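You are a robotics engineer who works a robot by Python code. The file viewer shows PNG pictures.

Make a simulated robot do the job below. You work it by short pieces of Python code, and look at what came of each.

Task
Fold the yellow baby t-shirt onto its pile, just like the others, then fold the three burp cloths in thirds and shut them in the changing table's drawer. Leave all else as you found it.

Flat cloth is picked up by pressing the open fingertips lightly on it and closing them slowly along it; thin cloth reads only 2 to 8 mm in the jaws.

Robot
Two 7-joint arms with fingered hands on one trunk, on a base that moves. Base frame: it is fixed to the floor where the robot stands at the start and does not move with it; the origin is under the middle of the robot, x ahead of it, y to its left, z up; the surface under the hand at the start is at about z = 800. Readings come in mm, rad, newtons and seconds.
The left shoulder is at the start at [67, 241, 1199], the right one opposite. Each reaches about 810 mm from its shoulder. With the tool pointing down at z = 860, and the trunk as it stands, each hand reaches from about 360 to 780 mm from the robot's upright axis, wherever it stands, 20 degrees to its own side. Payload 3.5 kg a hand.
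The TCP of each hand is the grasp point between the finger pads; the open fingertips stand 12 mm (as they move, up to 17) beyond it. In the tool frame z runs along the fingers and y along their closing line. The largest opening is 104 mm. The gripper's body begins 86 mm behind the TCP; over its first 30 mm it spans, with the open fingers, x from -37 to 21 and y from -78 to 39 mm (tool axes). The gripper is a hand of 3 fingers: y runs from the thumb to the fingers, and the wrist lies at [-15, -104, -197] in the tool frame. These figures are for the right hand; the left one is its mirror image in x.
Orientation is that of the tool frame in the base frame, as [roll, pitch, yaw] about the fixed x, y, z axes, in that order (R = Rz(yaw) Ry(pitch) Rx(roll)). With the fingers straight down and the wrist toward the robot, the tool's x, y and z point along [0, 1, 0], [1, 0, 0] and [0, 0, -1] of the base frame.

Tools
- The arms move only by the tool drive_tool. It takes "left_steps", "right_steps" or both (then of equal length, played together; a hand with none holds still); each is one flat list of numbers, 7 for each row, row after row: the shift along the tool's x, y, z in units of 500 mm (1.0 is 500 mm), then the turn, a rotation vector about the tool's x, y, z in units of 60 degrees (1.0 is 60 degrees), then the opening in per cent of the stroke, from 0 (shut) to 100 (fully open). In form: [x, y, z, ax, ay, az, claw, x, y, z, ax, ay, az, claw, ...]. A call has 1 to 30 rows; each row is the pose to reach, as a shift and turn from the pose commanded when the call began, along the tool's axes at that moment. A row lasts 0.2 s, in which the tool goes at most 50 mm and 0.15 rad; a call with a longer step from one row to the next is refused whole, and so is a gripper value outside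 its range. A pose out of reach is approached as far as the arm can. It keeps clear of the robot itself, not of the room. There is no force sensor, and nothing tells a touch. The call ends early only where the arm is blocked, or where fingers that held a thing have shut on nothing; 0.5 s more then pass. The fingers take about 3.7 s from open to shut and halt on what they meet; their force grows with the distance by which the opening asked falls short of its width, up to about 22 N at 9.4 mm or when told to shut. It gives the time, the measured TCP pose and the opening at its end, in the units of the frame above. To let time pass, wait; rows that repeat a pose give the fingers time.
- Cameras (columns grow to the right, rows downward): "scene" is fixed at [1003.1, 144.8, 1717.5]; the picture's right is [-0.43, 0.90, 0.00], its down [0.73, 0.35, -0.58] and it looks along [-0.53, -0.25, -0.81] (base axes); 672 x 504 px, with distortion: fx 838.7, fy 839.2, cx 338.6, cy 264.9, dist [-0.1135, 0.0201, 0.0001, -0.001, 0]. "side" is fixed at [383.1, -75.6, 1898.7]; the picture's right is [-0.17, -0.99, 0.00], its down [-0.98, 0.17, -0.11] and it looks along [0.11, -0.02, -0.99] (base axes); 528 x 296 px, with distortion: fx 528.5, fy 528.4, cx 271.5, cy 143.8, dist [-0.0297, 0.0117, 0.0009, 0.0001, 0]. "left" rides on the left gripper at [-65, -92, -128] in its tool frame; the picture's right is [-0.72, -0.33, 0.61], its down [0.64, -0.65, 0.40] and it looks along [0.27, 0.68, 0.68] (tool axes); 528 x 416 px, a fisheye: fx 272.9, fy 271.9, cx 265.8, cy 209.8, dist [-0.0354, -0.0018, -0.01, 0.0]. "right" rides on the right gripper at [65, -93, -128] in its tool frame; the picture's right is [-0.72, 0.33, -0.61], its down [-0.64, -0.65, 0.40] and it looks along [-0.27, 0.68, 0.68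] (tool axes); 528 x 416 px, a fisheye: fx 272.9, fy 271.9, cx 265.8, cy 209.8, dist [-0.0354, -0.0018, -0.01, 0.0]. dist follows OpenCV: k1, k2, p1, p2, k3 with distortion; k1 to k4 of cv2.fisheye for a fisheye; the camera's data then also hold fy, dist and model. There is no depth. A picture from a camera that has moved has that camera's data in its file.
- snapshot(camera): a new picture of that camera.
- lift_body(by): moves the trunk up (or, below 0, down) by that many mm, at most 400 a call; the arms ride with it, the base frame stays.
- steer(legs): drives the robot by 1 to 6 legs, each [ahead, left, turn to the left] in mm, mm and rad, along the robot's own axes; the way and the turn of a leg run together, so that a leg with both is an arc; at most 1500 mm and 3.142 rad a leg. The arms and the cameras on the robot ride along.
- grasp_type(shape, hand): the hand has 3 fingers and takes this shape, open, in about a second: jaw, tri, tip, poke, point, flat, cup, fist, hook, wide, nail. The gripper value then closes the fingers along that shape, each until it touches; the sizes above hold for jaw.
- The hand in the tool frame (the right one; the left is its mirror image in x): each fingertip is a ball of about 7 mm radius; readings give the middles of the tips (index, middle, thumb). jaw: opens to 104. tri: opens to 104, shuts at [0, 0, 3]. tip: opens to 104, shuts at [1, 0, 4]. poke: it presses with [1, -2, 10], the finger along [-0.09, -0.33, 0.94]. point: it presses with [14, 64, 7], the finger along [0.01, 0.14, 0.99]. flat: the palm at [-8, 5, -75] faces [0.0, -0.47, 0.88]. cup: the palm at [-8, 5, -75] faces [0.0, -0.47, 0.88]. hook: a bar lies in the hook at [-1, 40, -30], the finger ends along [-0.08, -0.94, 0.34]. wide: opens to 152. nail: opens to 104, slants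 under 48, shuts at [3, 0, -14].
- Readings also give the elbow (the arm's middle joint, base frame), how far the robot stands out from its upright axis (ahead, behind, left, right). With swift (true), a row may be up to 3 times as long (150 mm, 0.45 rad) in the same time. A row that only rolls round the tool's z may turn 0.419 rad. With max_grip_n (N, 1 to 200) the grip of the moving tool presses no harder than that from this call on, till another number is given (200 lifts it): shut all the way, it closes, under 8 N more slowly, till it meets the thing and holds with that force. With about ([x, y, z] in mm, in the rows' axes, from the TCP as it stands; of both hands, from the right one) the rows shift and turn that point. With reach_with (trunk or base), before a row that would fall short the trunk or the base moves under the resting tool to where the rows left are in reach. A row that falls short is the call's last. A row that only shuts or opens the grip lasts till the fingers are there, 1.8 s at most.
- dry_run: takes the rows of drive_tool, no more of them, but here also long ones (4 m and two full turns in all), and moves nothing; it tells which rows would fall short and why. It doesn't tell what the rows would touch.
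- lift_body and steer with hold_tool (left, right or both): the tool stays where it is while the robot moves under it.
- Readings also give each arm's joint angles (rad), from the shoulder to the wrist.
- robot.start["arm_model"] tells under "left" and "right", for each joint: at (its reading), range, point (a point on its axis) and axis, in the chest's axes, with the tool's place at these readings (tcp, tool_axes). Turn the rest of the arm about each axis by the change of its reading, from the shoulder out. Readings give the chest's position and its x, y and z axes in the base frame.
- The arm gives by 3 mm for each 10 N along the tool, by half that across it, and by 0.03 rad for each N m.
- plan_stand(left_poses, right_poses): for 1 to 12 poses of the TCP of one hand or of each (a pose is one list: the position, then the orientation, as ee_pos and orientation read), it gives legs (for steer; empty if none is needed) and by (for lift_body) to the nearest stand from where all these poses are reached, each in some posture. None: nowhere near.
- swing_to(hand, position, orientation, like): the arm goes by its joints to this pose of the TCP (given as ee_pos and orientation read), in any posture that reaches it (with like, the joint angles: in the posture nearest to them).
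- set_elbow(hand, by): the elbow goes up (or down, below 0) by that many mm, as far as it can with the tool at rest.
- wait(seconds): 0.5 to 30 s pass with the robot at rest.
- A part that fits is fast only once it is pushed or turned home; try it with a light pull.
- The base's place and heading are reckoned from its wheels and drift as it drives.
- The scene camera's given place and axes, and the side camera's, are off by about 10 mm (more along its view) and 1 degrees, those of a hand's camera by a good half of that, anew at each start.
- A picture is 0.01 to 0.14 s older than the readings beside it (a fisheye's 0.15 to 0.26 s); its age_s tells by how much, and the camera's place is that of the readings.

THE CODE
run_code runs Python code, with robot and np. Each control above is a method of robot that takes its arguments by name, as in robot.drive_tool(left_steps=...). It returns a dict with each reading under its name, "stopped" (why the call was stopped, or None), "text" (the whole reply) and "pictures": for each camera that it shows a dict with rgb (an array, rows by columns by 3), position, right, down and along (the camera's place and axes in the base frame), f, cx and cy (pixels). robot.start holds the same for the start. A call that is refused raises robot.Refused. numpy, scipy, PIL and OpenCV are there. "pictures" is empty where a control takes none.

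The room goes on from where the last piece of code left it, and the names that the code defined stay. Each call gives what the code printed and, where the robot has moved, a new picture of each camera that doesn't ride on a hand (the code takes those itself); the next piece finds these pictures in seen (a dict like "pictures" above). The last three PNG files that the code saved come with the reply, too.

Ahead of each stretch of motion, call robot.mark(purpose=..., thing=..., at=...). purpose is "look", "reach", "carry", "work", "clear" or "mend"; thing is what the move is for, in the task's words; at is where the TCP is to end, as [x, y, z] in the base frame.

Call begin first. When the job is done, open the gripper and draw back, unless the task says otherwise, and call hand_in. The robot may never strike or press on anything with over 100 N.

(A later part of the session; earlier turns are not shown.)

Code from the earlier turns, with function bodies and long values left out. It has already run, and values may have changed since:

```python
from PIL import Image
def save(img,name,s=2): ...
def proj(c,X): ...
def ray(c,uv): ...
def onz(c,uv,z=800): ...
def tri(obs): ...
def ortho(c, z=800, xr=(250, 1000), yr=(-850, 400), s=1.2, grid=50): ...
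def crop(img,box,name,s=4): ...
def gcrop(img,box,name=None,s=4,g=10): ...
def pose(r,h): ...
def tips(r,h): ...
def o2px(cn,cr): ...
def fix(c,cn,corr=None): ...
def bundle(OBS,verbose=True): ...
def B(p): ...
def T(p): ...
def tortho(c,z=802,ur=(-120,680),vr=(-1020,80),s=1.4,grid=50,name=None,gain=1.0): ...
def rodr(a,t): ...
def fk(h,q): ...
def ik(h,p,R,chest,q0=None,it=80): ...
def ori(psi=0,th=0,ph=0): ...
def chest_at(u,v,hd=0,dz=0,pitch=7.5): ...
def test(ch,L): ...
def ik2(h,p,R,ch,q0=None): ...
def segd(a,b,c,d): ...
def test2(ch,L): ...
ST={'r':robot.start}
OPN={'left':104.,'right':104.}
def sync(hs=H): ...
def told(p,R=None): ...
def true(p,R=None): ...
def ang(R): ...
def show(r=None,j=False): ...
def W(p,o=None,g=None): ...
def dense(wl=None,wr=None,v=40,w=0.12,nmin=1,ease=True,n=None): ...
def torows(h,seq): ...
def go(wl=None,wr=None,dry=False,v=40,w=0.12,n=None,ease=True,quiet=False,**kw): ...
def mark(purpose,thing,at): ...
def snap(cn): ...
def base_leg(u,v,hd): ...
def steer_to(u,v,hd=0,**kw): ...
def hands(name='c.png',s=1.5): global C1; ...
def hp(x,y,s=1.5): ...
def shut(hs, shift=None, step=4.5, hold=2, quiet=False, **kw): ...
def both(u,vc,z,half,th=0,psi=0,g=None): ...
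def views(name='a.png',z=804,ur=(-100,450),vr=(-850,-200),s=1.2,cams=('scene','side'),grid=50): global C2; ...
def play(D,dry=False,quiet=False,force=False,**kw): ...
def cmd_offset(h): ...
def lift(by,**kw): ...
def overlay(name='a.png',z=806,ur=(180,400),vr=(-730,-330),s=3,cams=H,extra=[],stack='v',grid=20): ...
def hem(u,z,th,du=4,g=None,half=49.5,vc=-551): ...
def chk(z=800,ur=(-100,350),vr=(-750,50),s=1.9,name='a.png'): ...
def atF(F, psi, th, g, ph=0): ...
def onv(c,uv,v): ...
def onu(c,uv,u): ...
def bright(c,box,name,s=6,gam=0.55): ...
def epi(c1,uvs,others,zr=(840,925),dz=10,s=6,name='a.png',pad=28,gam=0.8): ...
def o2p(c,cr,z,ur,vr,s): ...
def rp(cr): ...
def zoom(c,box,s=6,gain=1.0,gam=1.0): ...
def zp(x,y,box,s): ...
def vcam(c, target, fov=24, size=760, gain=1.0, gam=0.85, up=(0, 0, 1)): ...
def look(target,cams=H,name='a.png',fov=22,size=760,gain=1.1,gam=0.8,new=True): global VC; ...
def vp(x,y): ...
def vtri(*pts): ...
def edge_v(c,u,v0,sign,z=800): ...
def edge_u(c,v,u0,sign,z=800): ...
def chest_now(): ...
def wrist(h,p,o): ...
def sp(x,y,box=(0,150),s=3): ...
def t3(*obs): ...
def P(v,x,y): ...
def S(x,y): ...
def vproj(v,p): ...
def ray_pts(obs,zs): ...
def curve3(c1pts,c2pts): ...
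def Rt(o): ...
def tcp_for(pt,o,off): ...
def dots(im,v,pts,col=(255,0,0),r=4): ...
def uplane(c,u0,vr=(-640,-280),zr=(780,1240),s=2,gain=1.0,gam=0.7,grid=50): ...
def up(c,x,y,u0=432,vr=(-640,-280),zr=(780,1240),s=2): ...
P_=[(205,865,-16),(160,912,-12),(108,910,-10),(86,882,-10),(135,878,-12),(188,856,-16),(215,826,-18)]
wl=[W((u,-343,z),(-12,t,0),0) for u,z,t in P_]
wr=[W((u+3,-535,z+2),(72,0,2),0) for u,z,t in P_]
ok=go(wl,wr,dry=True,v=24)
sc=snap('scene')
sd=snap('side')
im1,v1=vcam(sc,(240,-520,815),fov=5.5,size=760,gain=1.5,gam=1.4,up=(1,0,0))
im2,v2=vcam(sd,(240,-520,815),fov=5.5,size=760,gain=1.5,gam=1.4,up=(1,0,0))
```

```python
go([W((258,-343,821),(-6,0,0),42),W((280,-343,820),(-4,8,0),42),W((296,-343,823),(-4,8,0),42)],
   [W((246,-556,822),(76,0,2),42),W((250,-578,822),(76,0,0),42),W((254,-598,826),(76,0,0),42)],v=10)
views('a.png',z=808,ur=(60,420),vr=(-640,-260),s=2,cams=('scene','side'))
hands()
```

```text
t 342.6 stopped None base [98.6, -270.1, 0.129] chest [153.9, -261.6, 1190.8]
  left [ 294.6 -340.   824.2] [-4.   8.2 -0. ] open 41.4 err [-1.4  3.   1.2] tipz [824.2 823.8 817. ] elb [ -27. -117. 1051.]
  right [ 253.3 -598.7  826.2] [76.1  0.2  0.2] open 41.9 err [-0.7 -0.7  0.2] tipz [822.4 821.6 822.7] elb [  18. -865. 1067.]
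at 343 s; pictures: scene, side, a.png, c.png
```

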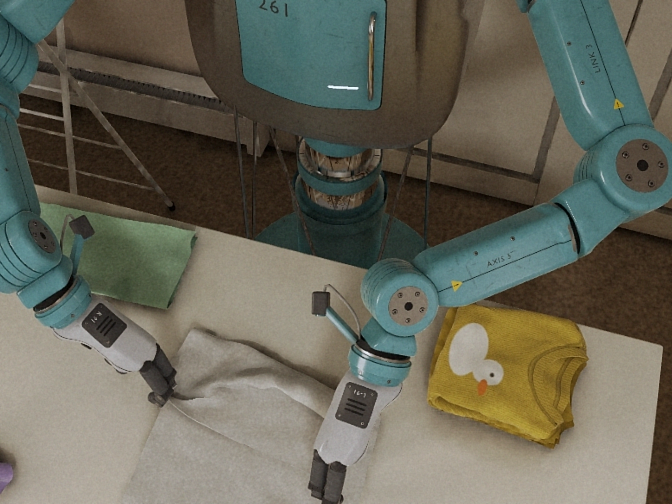

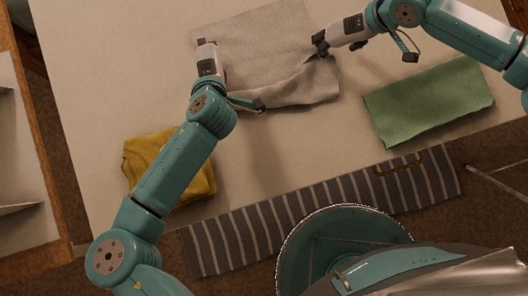

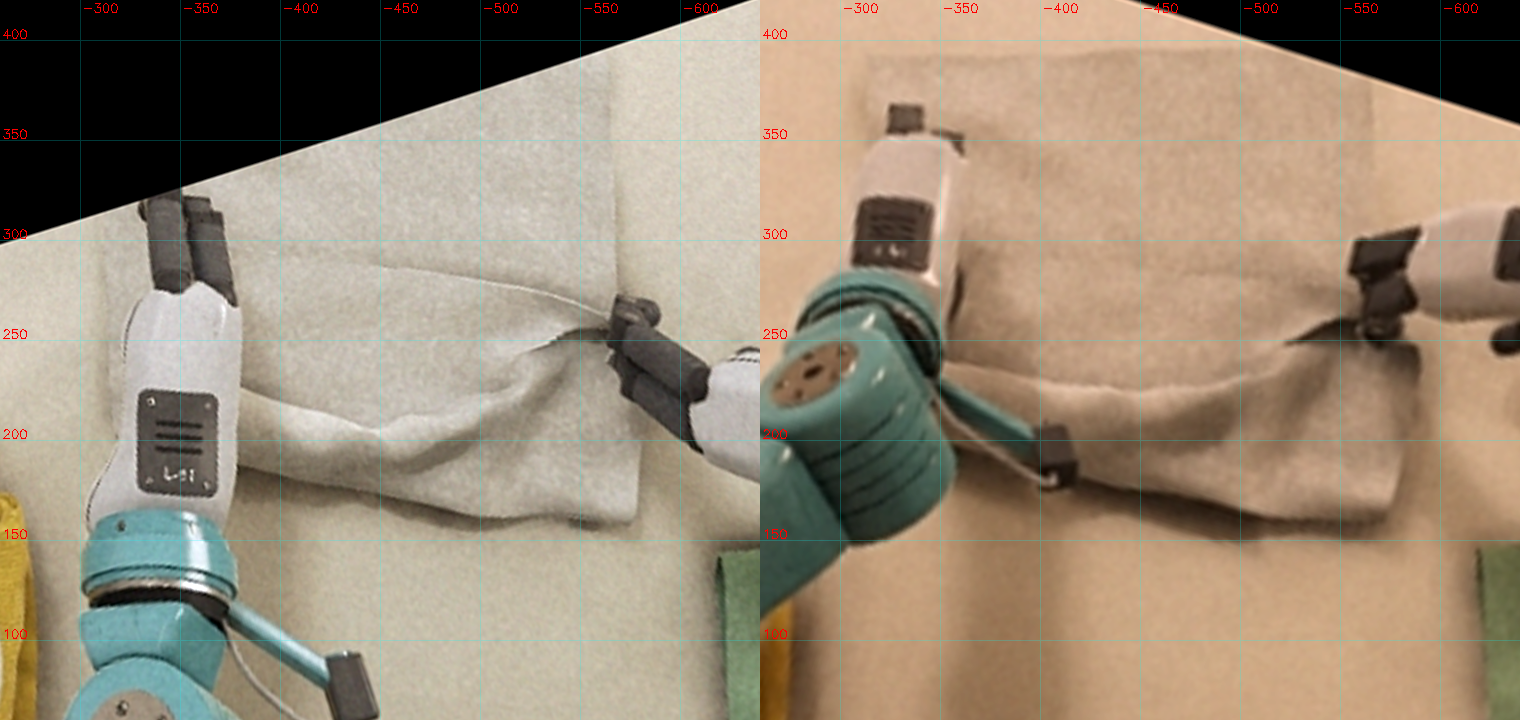

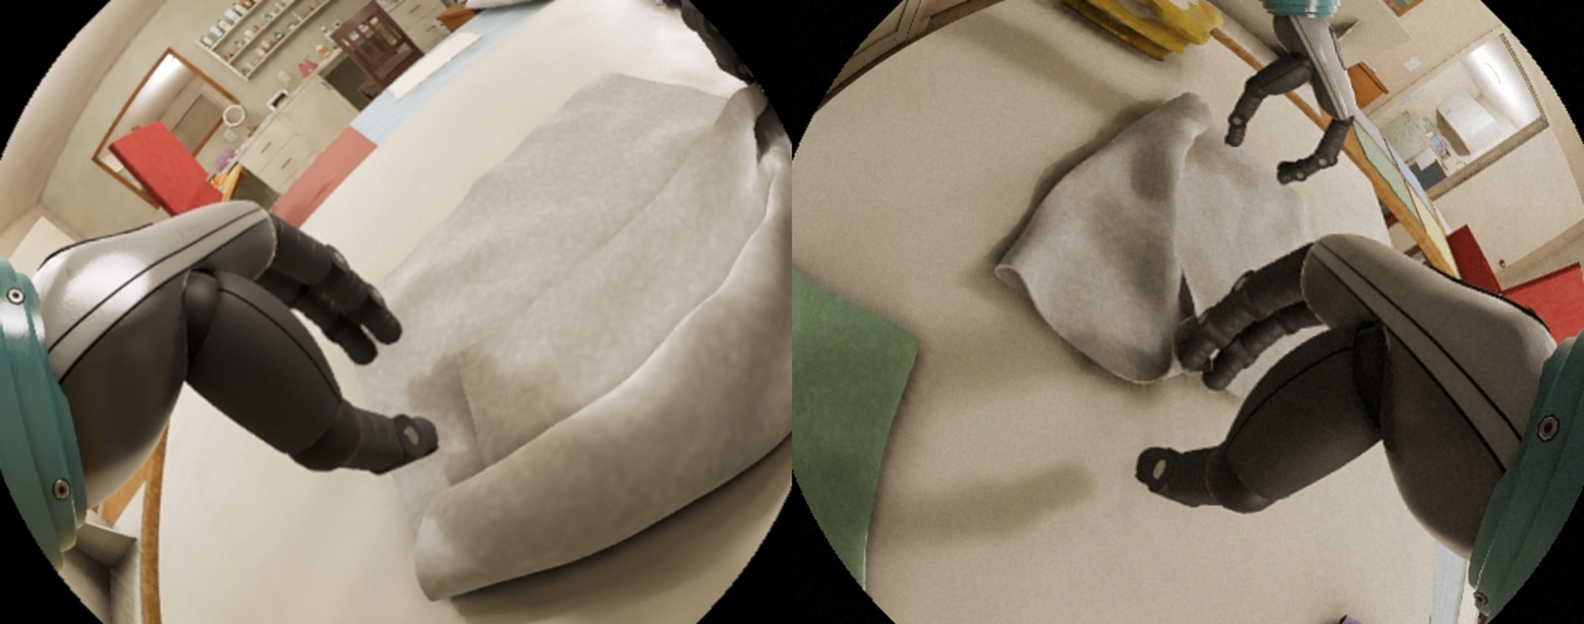

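```python
cl=snap('left'); cr=snap('right'); sc=snap('scene'); sd=snap('side')
tg=(260,-570,818)
i1,v1=vcam(cr,tg,fov=13,size=760,gain=1.15,gam=0.8); i2,v2=vcam(cl,tg,fov=10,size=760,gain=1.0,gam=0.9)
Image.fromarray(np.hstack([i2,i1])).save('a.png')
im1,v3=vcam(sc,tg,fov=3.5,size=760,gain=1.5,gam=1.1,up=(1,0,0)); im2,v4=vcam(sd,tg,fov=3.5,size=760,gain=1.5,gam=1.1,up=(1,0,0))
Image.fromarray(np.hstack([im1,im2])).save('b.png')
print(np.round(T(true(tips(ST['r'],'right'))),1)); show(j=True)
```

```text
[[ 254.4 -570.2  822.4]
 [ 270.6 -574.   821.6]
 [ 245.9 -626.5  822.7]]
t 342.6 stopped None base [98.6, -270.1, 0.129] chest [153.9, -261.6, 1190.8]
  left [ 294.6 -340.   824.2] [-4.   8.2 -0. ] open 41.4 err [-1.4  3.   1.2] tipz [824.2 823.8 817. ] elb [ -27. -117. 1051.]
     q [1.108, 0.679, -1.312, 1.604, 0.422, -0.974, 1.082] [[-5.9, 27.8, 4.0], [11.5, 28.2, 4.5], [1.1, -28.2, 3.2]]
  right [ 253.3 -598.7  826.2] [76.1  0.2  0.2] open 41.9 err [-0.7 -0.7  0.2] tipz [822.4 821.6 822.7] elb [  18. -865. 1067.]
     q [1.251, 0.422, -1.321, 1.166, 1.614, -0.949, -0.785] [[5.7, 27.9, 3.9], [-10.9, 28.1, 4.7], [0.5, -28.8, 3.4]]
at 343 s; pictures: a.png, b.png
```

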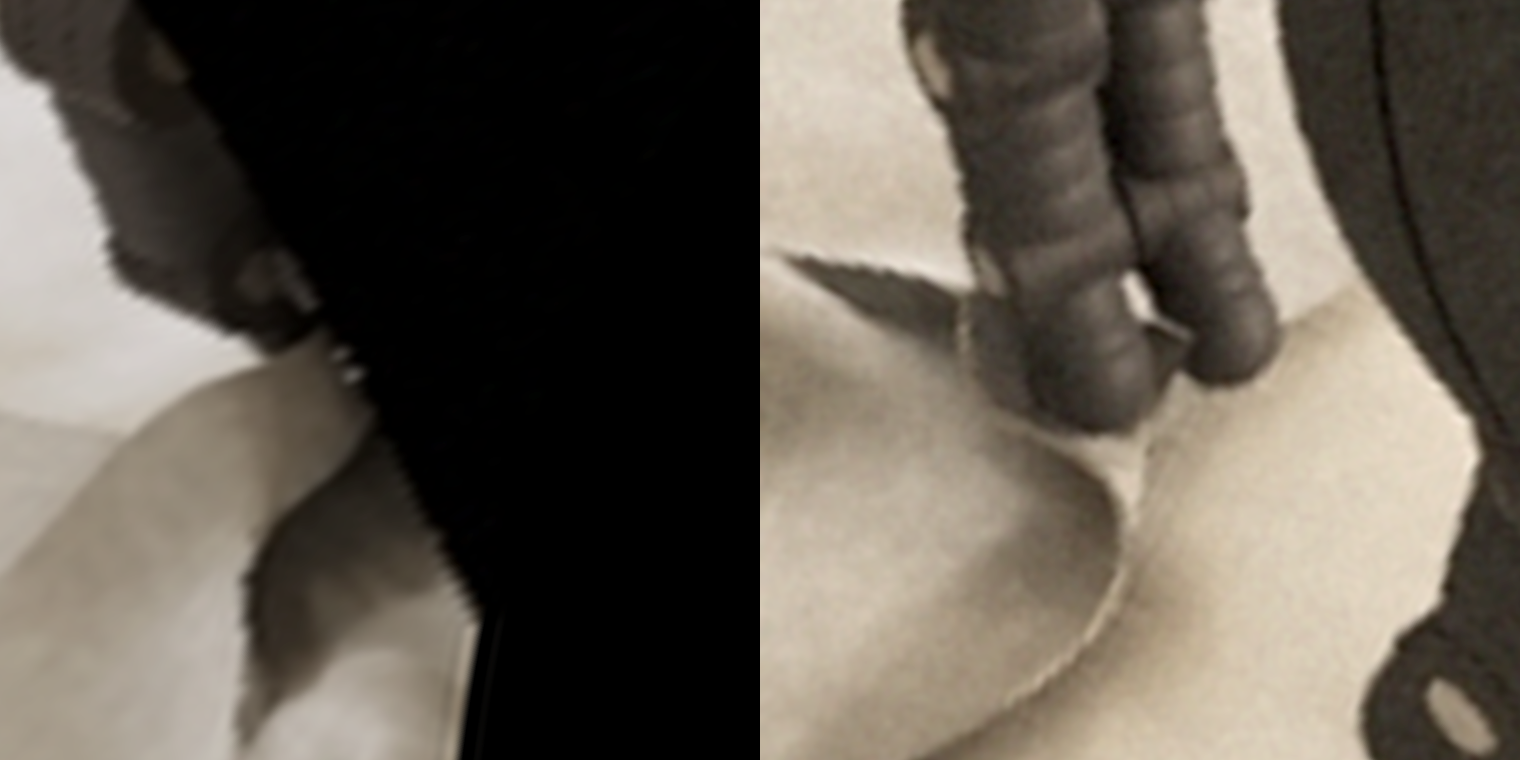

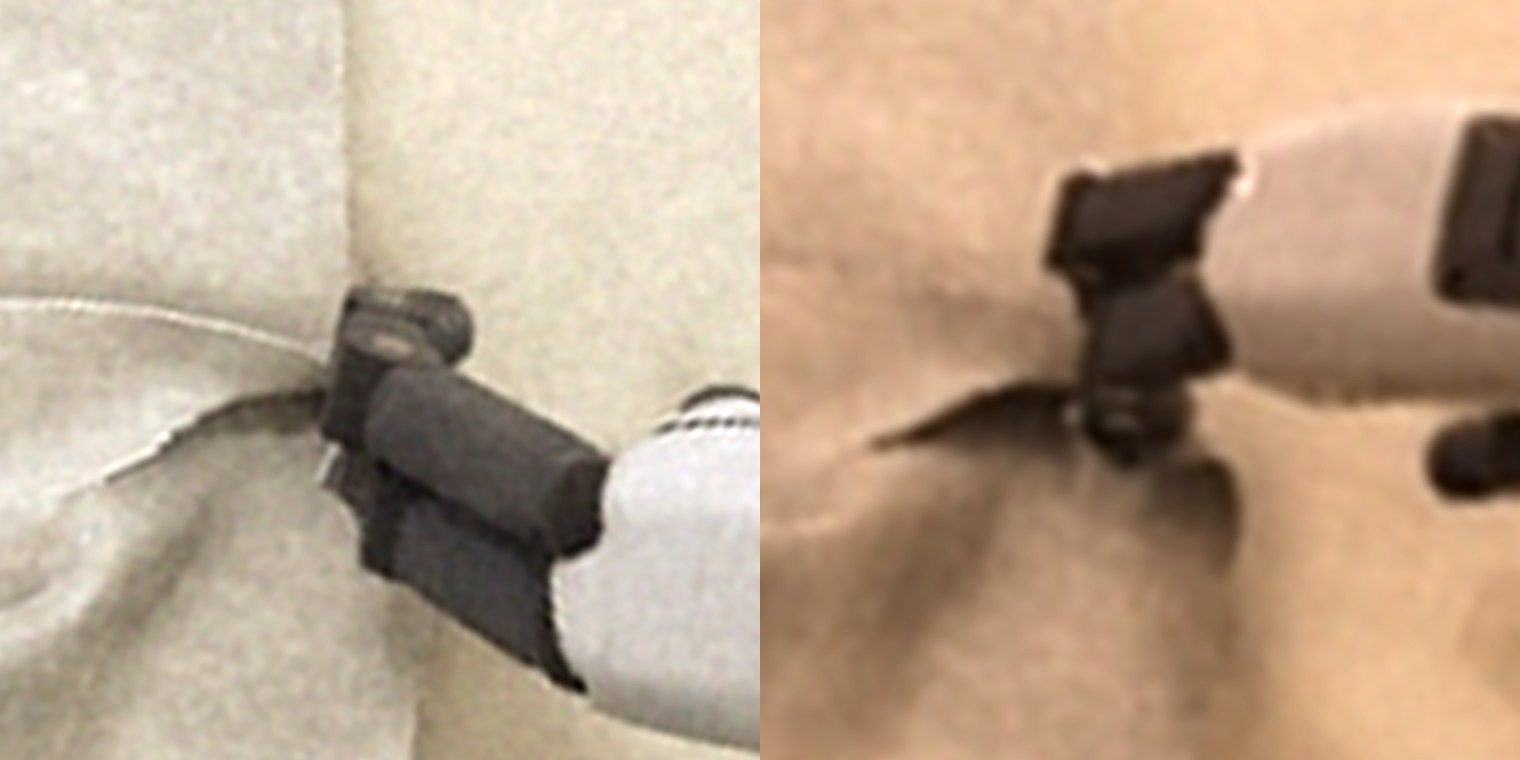

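```python
mark('mend','grey burp cloth: free its corner from between the fingers',(254,-598,850))
go([W((345,-340,850),(-4,4,0),32)],[W((254,-598,850),(70,0,0),42)],v=20,quiet=True)
r=robot.grasp_type(shape='point',hand='right'); ST['r']=r; show(j=True)
views('a.png',z=806,ur=(60,420),vr=(-660,-280),s=2,cams=('scene','side'))
hands()
```

```text
t 345.5 stopped None base [98.6, -270.1, 0.129] chest [153.5, -261.6, 1192.2]
  left [ 343.8 -337.5  851. ] [-4.1  4.1 -0.3] open 32.2 err [-1.2  2.5  1. ] tipz [848.  848.1 845.9] elb [   5. -146. 1076.]
     q [1.25, 0.567, -1.318, 1.337, 0.674, -0.944, 0.867] [[-5.6, 23.3, 4.7], [11.0, 23.4, 4.5], [0.4, -24.0, 3.4]]
  right [ 253.4 -598.7  849.8] [70.1  0.2  0.1] open 0.0 err [-0.6 -0.7 -0.2] tipz [850.9 905.1 877.6] elb [  16. -879. 1078.]
     q [1.281, 0.471, -1.335, 1.285, 1.531, -0.922, -0.567] [[12.7, 63.6, -0.8], [-9.7, -7.6, -55.3], [18.8, 33.0, -27.6]]
at 345 s; pictures: scene, side, a.png, c.png
```

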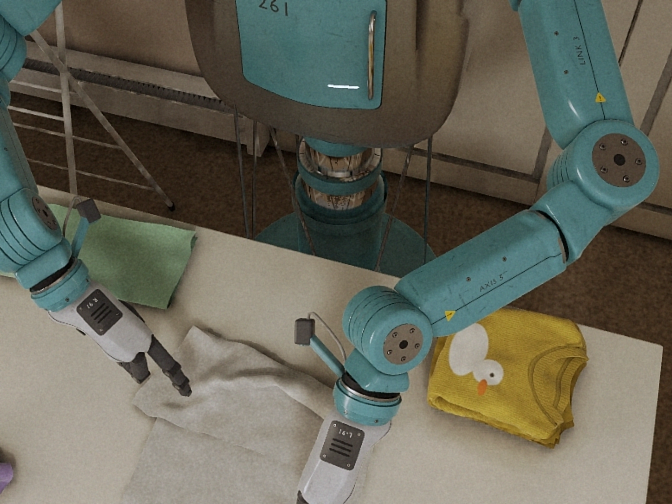

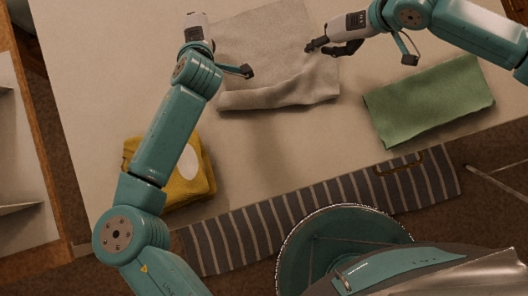

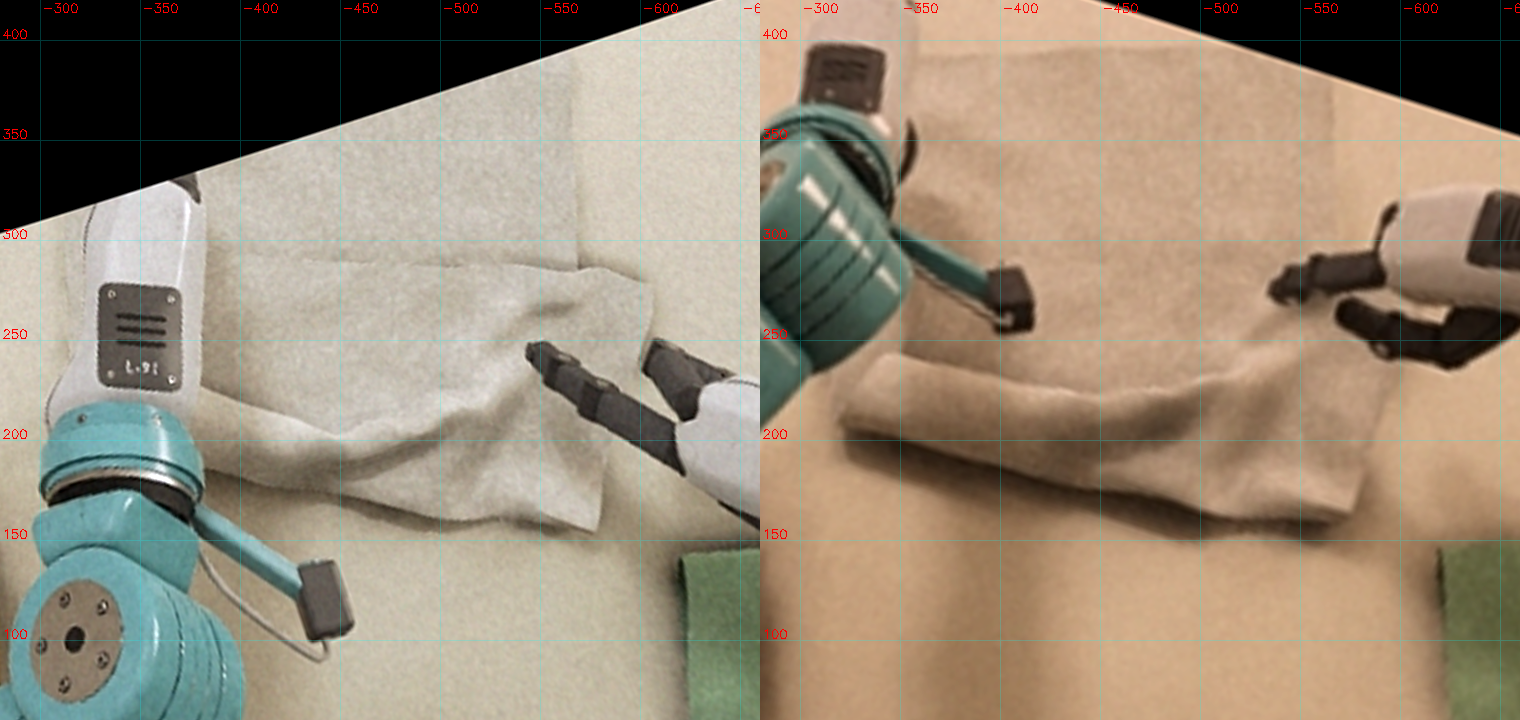

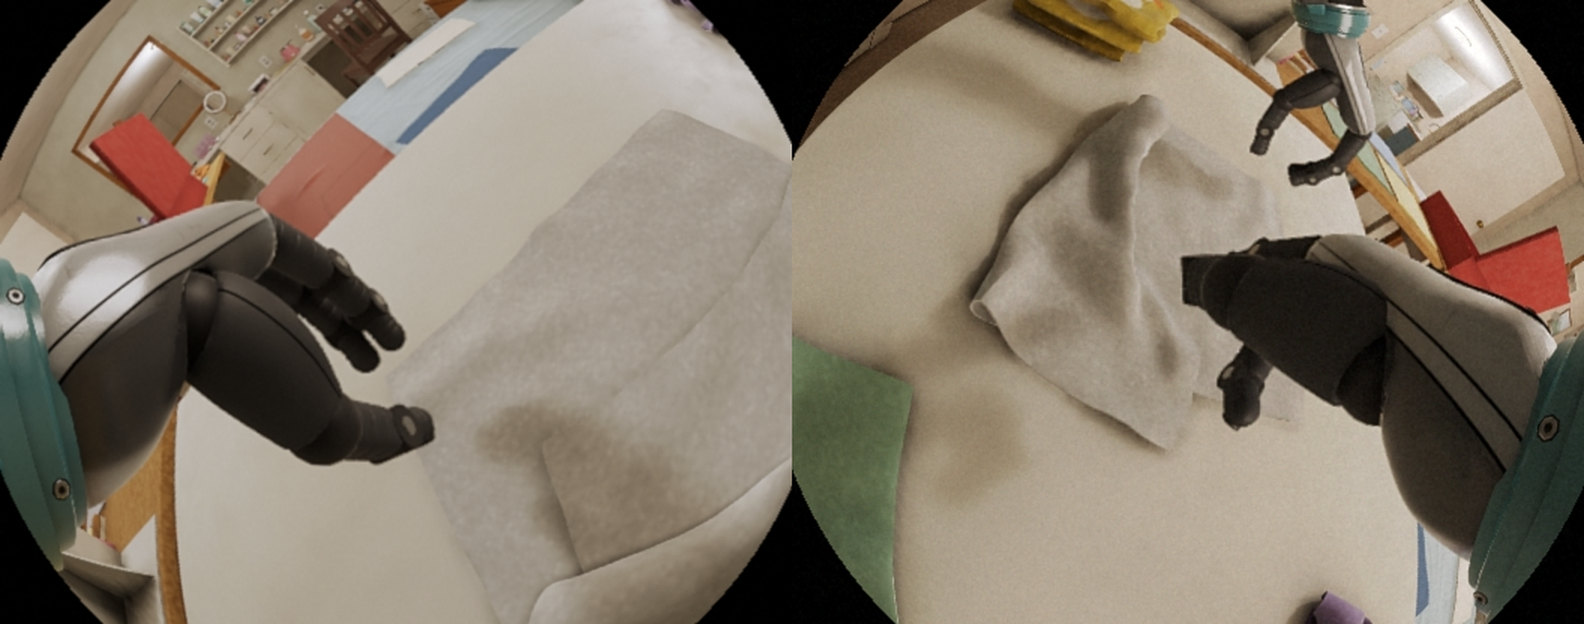

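```python
r=robot.grasp_type(shape='jaw',hand='right'); ST['r']=r; OPN['right']=100
mark('mend','grey burp cloth: take its far corners',(380,-548,812))
go([W((352,-338,856),(-6,2,0),32),W((372,-335,838),(-8,0,0),31)],[W((320,-575,865),(35,0,0),60),W((378,-548,838),(10,0,0),31)],v=25)
overlay('a.png',z=802,ur=(300,440),vr=(-620,-270),s=3.2,cams=('left','right'))
views('b.png',z=803,ur=(200,440),vr=(-640,-260),s=2,cams=('scene','side'))
```

```text
t 349.7 stopped None base [98.6, -270.1, 0.129] chest [153.7, -261.5, 1191.3]
  left [ 371.3 -332.3  839.1] [-7.6  0.3 -0.2] open 32.2 err [-0.7  2.7  1.1] tipz [834.6 834.7 835.6] elb [  22. -178. 1081.]
  right [ 377.6 -547.9  838.1] [10.2 -0.1  0.4] open 31.5 err [-0.4  0.1  0.1] tipz [834.4 833.8 835.3] elb [  43. -723. 1094.]
at 350 s; pictures: scene, side, a.png, b.png
```

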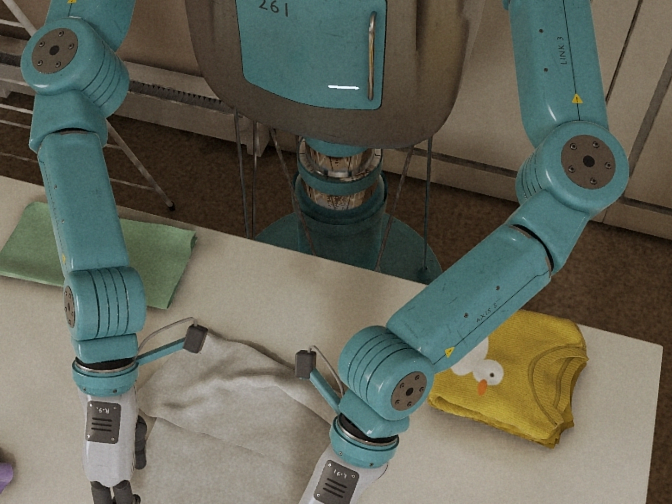

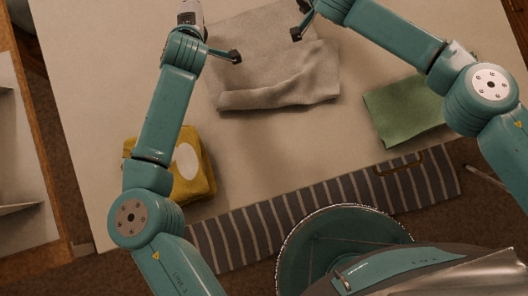

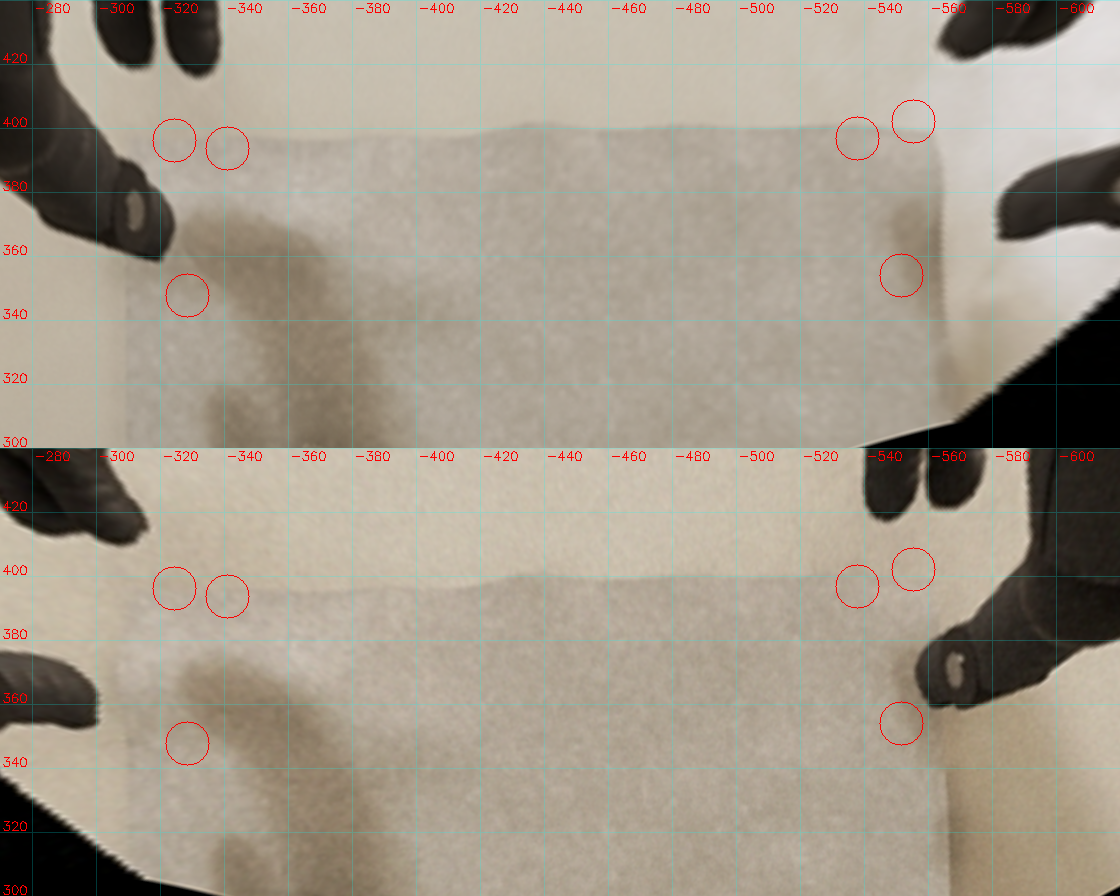

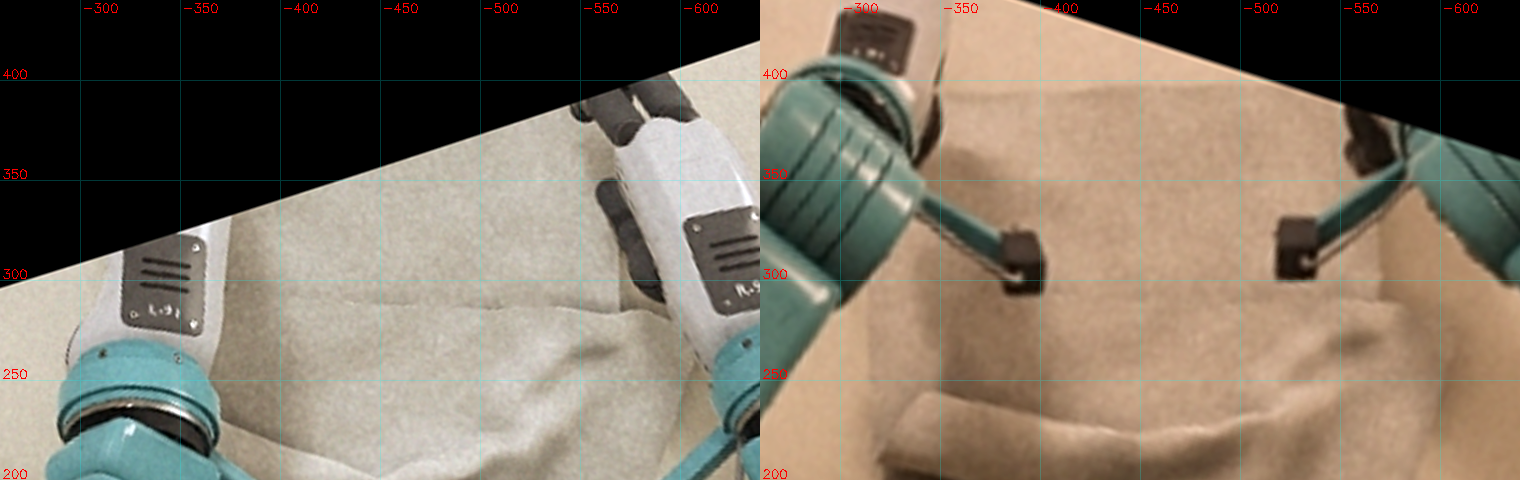

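```python
wl=[W((383,-334,822),(-5,0,0),31),W((383,-334,810.3),(-5,0,0),31)]; wr=[W((386,-544,822),(5,0,0),31),W((386,-544,811.2),(5,0,0),31)]
if go(wl,wr,dry=True):
    go(wl,wr,v=[14,7])
    shut(['left','right'],step=3.5)
    look((388,-334,812),cams=['left'],name='a.png',fov=13,gain=1.0,gam=1.0); a=np.array(Image.open('a.png'))
    look((390,-544,812),cams=['right'],name='a.png',fov=13,gain=1.0,gam=1.0); b=np.array(Image.open('a.png'))
    Image.fromarray(np.hstack([a,b])).save('a.png'); hands()
```

```text
3 rows: right hand would fall short: row 3 (row 3: the arm is stretched; short by 13.0 mm and 0.0 rad; the last pose is in reach with the trunk moved by -100.0 mm; with reach_with the robot looks for a place from which the rows are in reach)
at 350 s; pictures: scene, side
```

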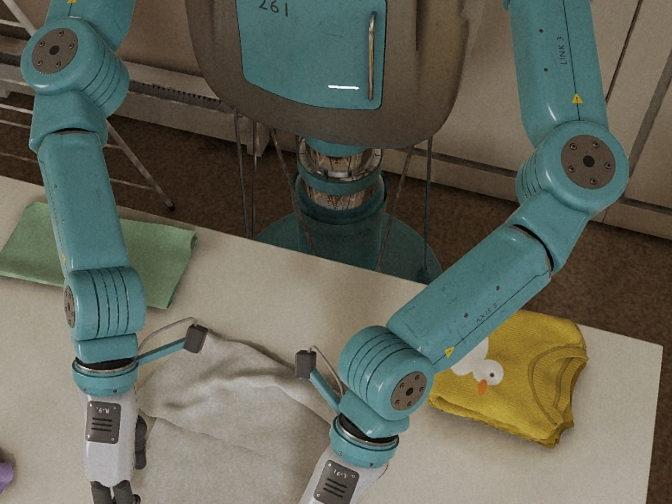

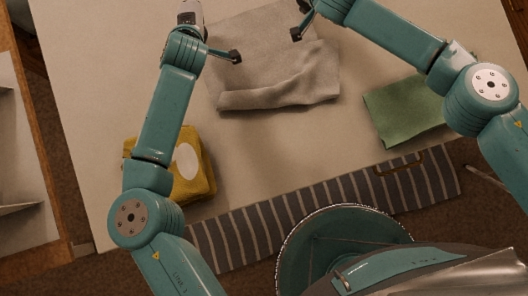

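```python
for o in [(15,0,0),(20,0,0),(15,2,0),(10,0,6),(15,1,5),(10,3,5),(15,3,4)]:
    for u in (386,382):
        print(o,u,end=' '); go(None,[W((u,-544,822),o,31),W((u,-544,811.2),o,31)],dry=True)
```

```text
(15, 0, 0) 386 2 rows: right hand would fall short: row 2 (row 2: the arm is stretched; short by 9.0 mm and 0.017 rad; the last pose is in reach with the trunk moved by -100.0 mm; with reach_with the robot looks for a place from which the rows are in reach)
(15, 0, 0) 382 2 rows: every row is in reach
(20, 0, 0) 386 3 rows: right hand would fall short: row 3 (row 3: the arm is stretched; short by 15.0 mm and 0.035 rad; the last pose is in reach with the trunk moved by -100.0 mm; with reach_with the robot looks for a place from which the rows are in reach)
(20, 0, 0) 382 3 rows: right hand would fall short: row 3 (row 3: the arm is stretched; short by 5.0 mm and 0.017 rad; the last pose is in reach with the trunk moved by -100.0 mm; with reach_with the robot looks for a place from which the rows are in reach)
(15, 2, 0) 386 3 rows: every row is in reach
(15, 2, 0) 382 3 rows: every row is in reach
(10, 0, 6) 386 3 rows: right hand would fall short: row 3 (row 3: the arm is stretched; short by 6.0 mm and 0.0 rad; the last pose is in reach with the trunk moved by -100.0 mm; with reach_with the robot looks for a place from which the rows are in reach)
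(10, 0, 6) 382 3 rows: every row is in reach
(15, 1, 5) 386 3 rows: every row is in reach
(15, 1, 5) 382 3 rows: every row is in reach
(10, 3, 5) 386 3 rows: every row is in reach
(10, 3, 5) 382 3 rows: every row is in reach
(15, 3, 4) 386 3 rows: every row is in reach
(15, 3, 4) 382 3 rows: every row is in reach
at 350 s; pictures: scene, side
```

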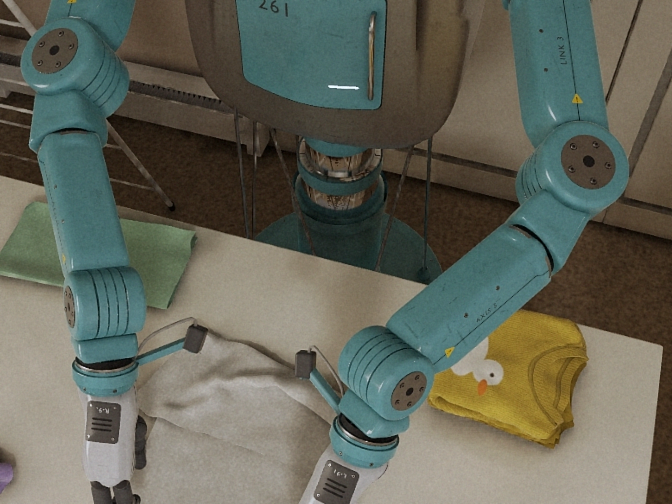

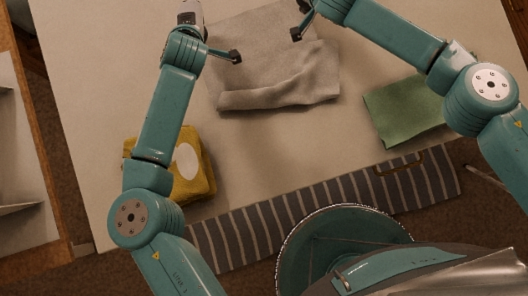

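```python
oR=(12,1.5,2)
wl=[W((381,-334,822),(-5,0,0),31),W((381,-334,810.3),(-5,0,0),31)]; wr=[W((384,-543,822),oR,31),W((384,-543,811.0),oR,31)]
if go(wl,wr,dry=True):
    go(wl,wr,v=[14,7])
    shut(['left','right'],step=3.5)
    look((388,-334,812),cams=['left'],name='a.png',fov=13,gain=1.0,gam=1.0); a=np.array(Image.open('a.png'))
    look((390,-544,812),cams=['right'],name='a.png',fov=13,gain=1.0,gam=1.0); b=np.array(Image.open('a.png'))
    Image.fromarray(np.hstack([a,b])).save('a.png'); hands()
```

```text
2 rows: every row is in reach
t 350.8 stopped None base [98.6, -270.1, 0.129] chest [153.0, -261.6, 1191.4]
  left [ 379.9 -330.9  812.7] [-5.1  0.3 -0.2] open 32.2 err [-1.1  3.1  2.4] tipz [808.1 808.3 810.5] elb [  25. -199. 1071.]
  right [ 383.3 -543.5  813.3] [11.7  1.6  2.2] open 32.0 err [-0.7 -0.5  2.3] tipz [810.  810.6 810.1] elb [  34. -694. 1087.]
t 353.6 stopped None base [98.6, -270.1, 0.129] chest [153.6, -261.8, 1191.3]
  left [ 380.1 -331.6  812.8] [-5.1  0.3 -0.3] open 7.8 err [-0.9  2.4  2.5] tipz [809.9 810.9 812.4] elb [  25. -199. 1071.]
  right [ 383.4 -543.9  811.4] [11.7  1.6  2.2] open 6.2 err [-0.6 -0.9  0.4] tipz [809.9 809.9 814.6] elb [  34. -694. 1086.]
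at 354 s; pictures: scene, side, a.png, c.png
```

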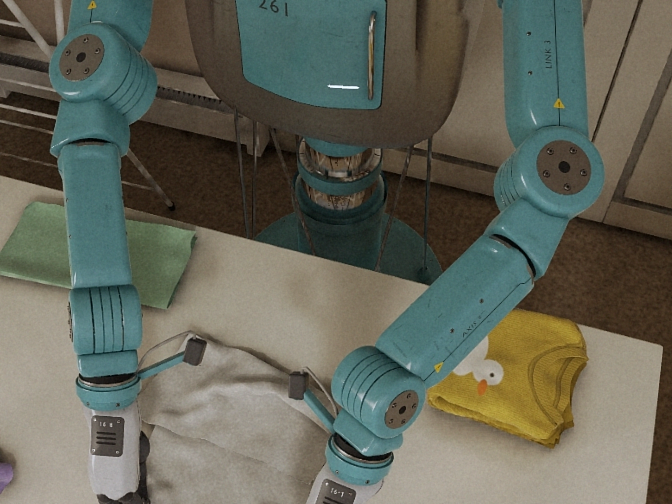

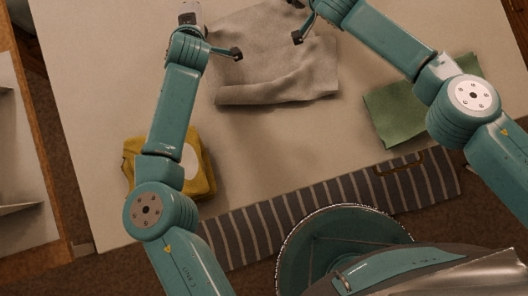

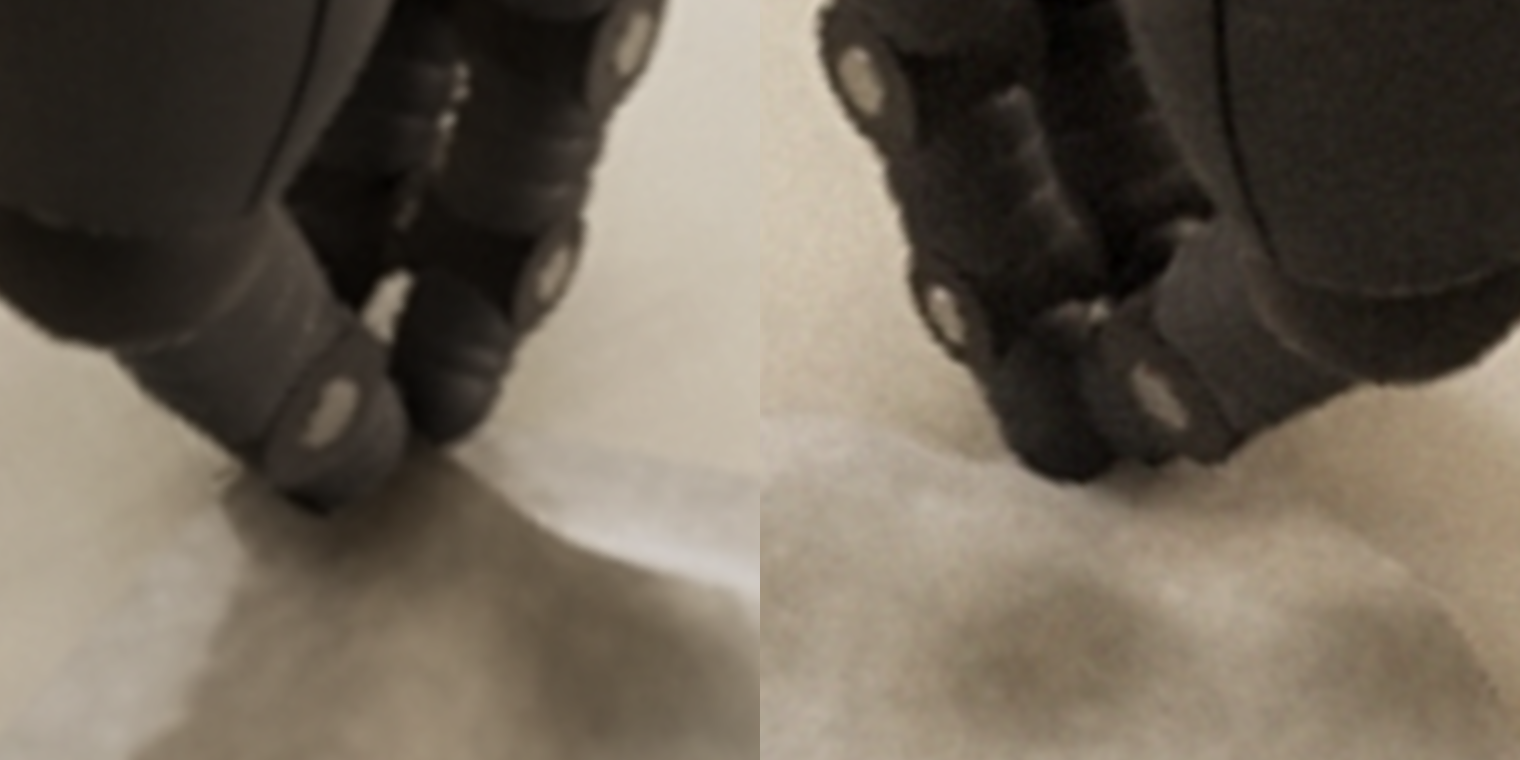

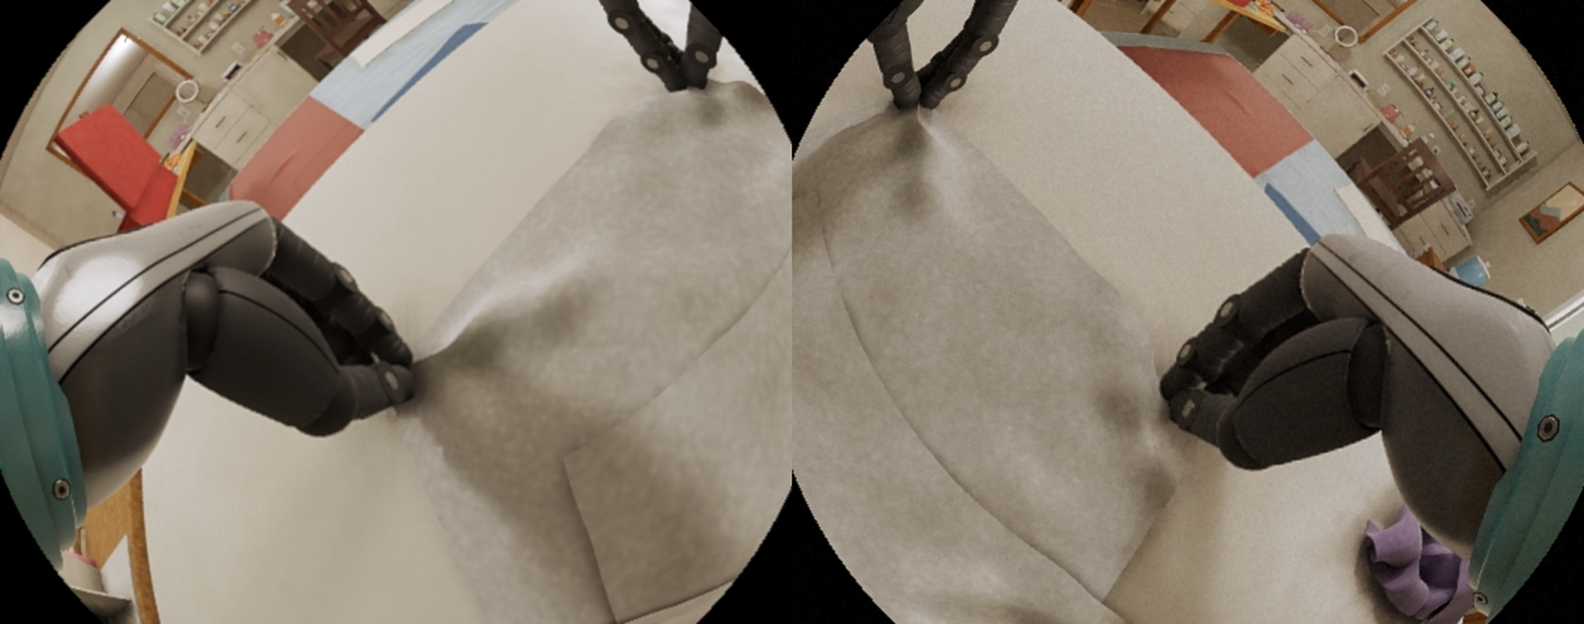

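```python
go([W((378,-334,850),(-6,4,0),0)],[W((380,-543,850),(10,4,1),0)],v=12)
look((380,-334,842),cams=['left','right'],name='a.png',fov=13,gain=1.0,gam=1.0); a=np.array(Image.open('a.png'))
look((382,-544,842),cams=['left','right'],name='b.png',fov=13,gain=1.0,gam=1.0); hands()
```

```text
ENDED SHORT  stopped in row 3 (right hand): the held thing left the tool; the commanded pose is now the measured one
t 355.1 stopped stopped in row 3 (right hand): the held thing left the tool; the commanded pose is now the measured one base [98.6, -270.1, 0.129] chest [153.8, -261.8, 1191.3]
  left [ 377.6 -330.7  834.2] [-5.6  2.2  0.1] open 6.4 err [ -0.4   3.3 -15.8] tipz [831.1 832.3 834. ] elb [  22. -181. 1075.]
  right [ 381.9 -544.   833.8] [10.7  3.   1.5] open 0.0 err [  1.9  -1.  -16.2] tipz [830.5 829.9 832.2] elb [  42. -730. 1086.]
Traceback (most recent call last):
  File "code175", line 2, in <module>
    go([W((378,-334,850),(-6,4,0),0)],[W((380,-543,850),(10,4,1),0)],v=12)
    ~~^^^^^^^^^^^^^^^^^^^^^^^^^^^^^^^^^^^^^^^^^^^^^^^^^^^^^^^^^^^^^^^^^^^^
  File "code10", line 75, in go
    return play(dense(wl,wr,v=v,w=w,n=n,ease=ease),dry=dry,quiet=quiet,**kw)
  File "code20", line 20, in play
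    raise RuntimeError('ended short')
RuntimeError: ended short
at 355 s; pictures: scene, side
```

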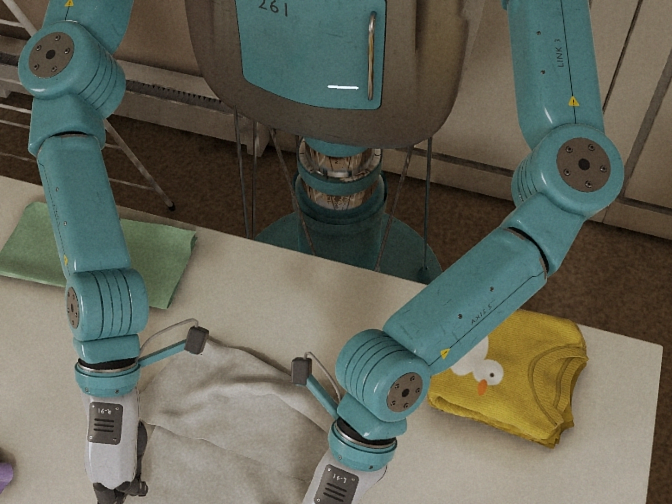

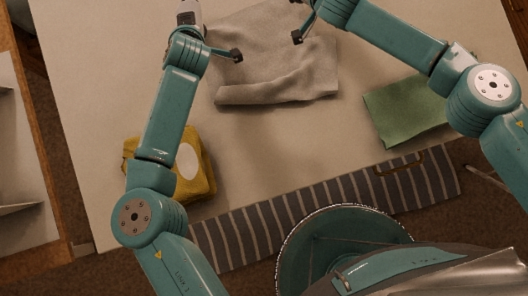

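```python
look((380,-334,826),cams=['left','right'],name='a.png',fov=13,gain=1.0,gam=1.0)
look((382,-544,812),cams=['left','right'],name='b.png',fov=15,gain=1.0,gam=1.0)
overlay('c.png',z=803,ur=(300,440),vr=(-620,-270),s=3.2,cams=('left','right')); print(OPN)
```

```text
{'left': np.float64(0.0), 'right': np.float64(0.0)}
at 356 s; pictures: a.png, b.png, c.png
```

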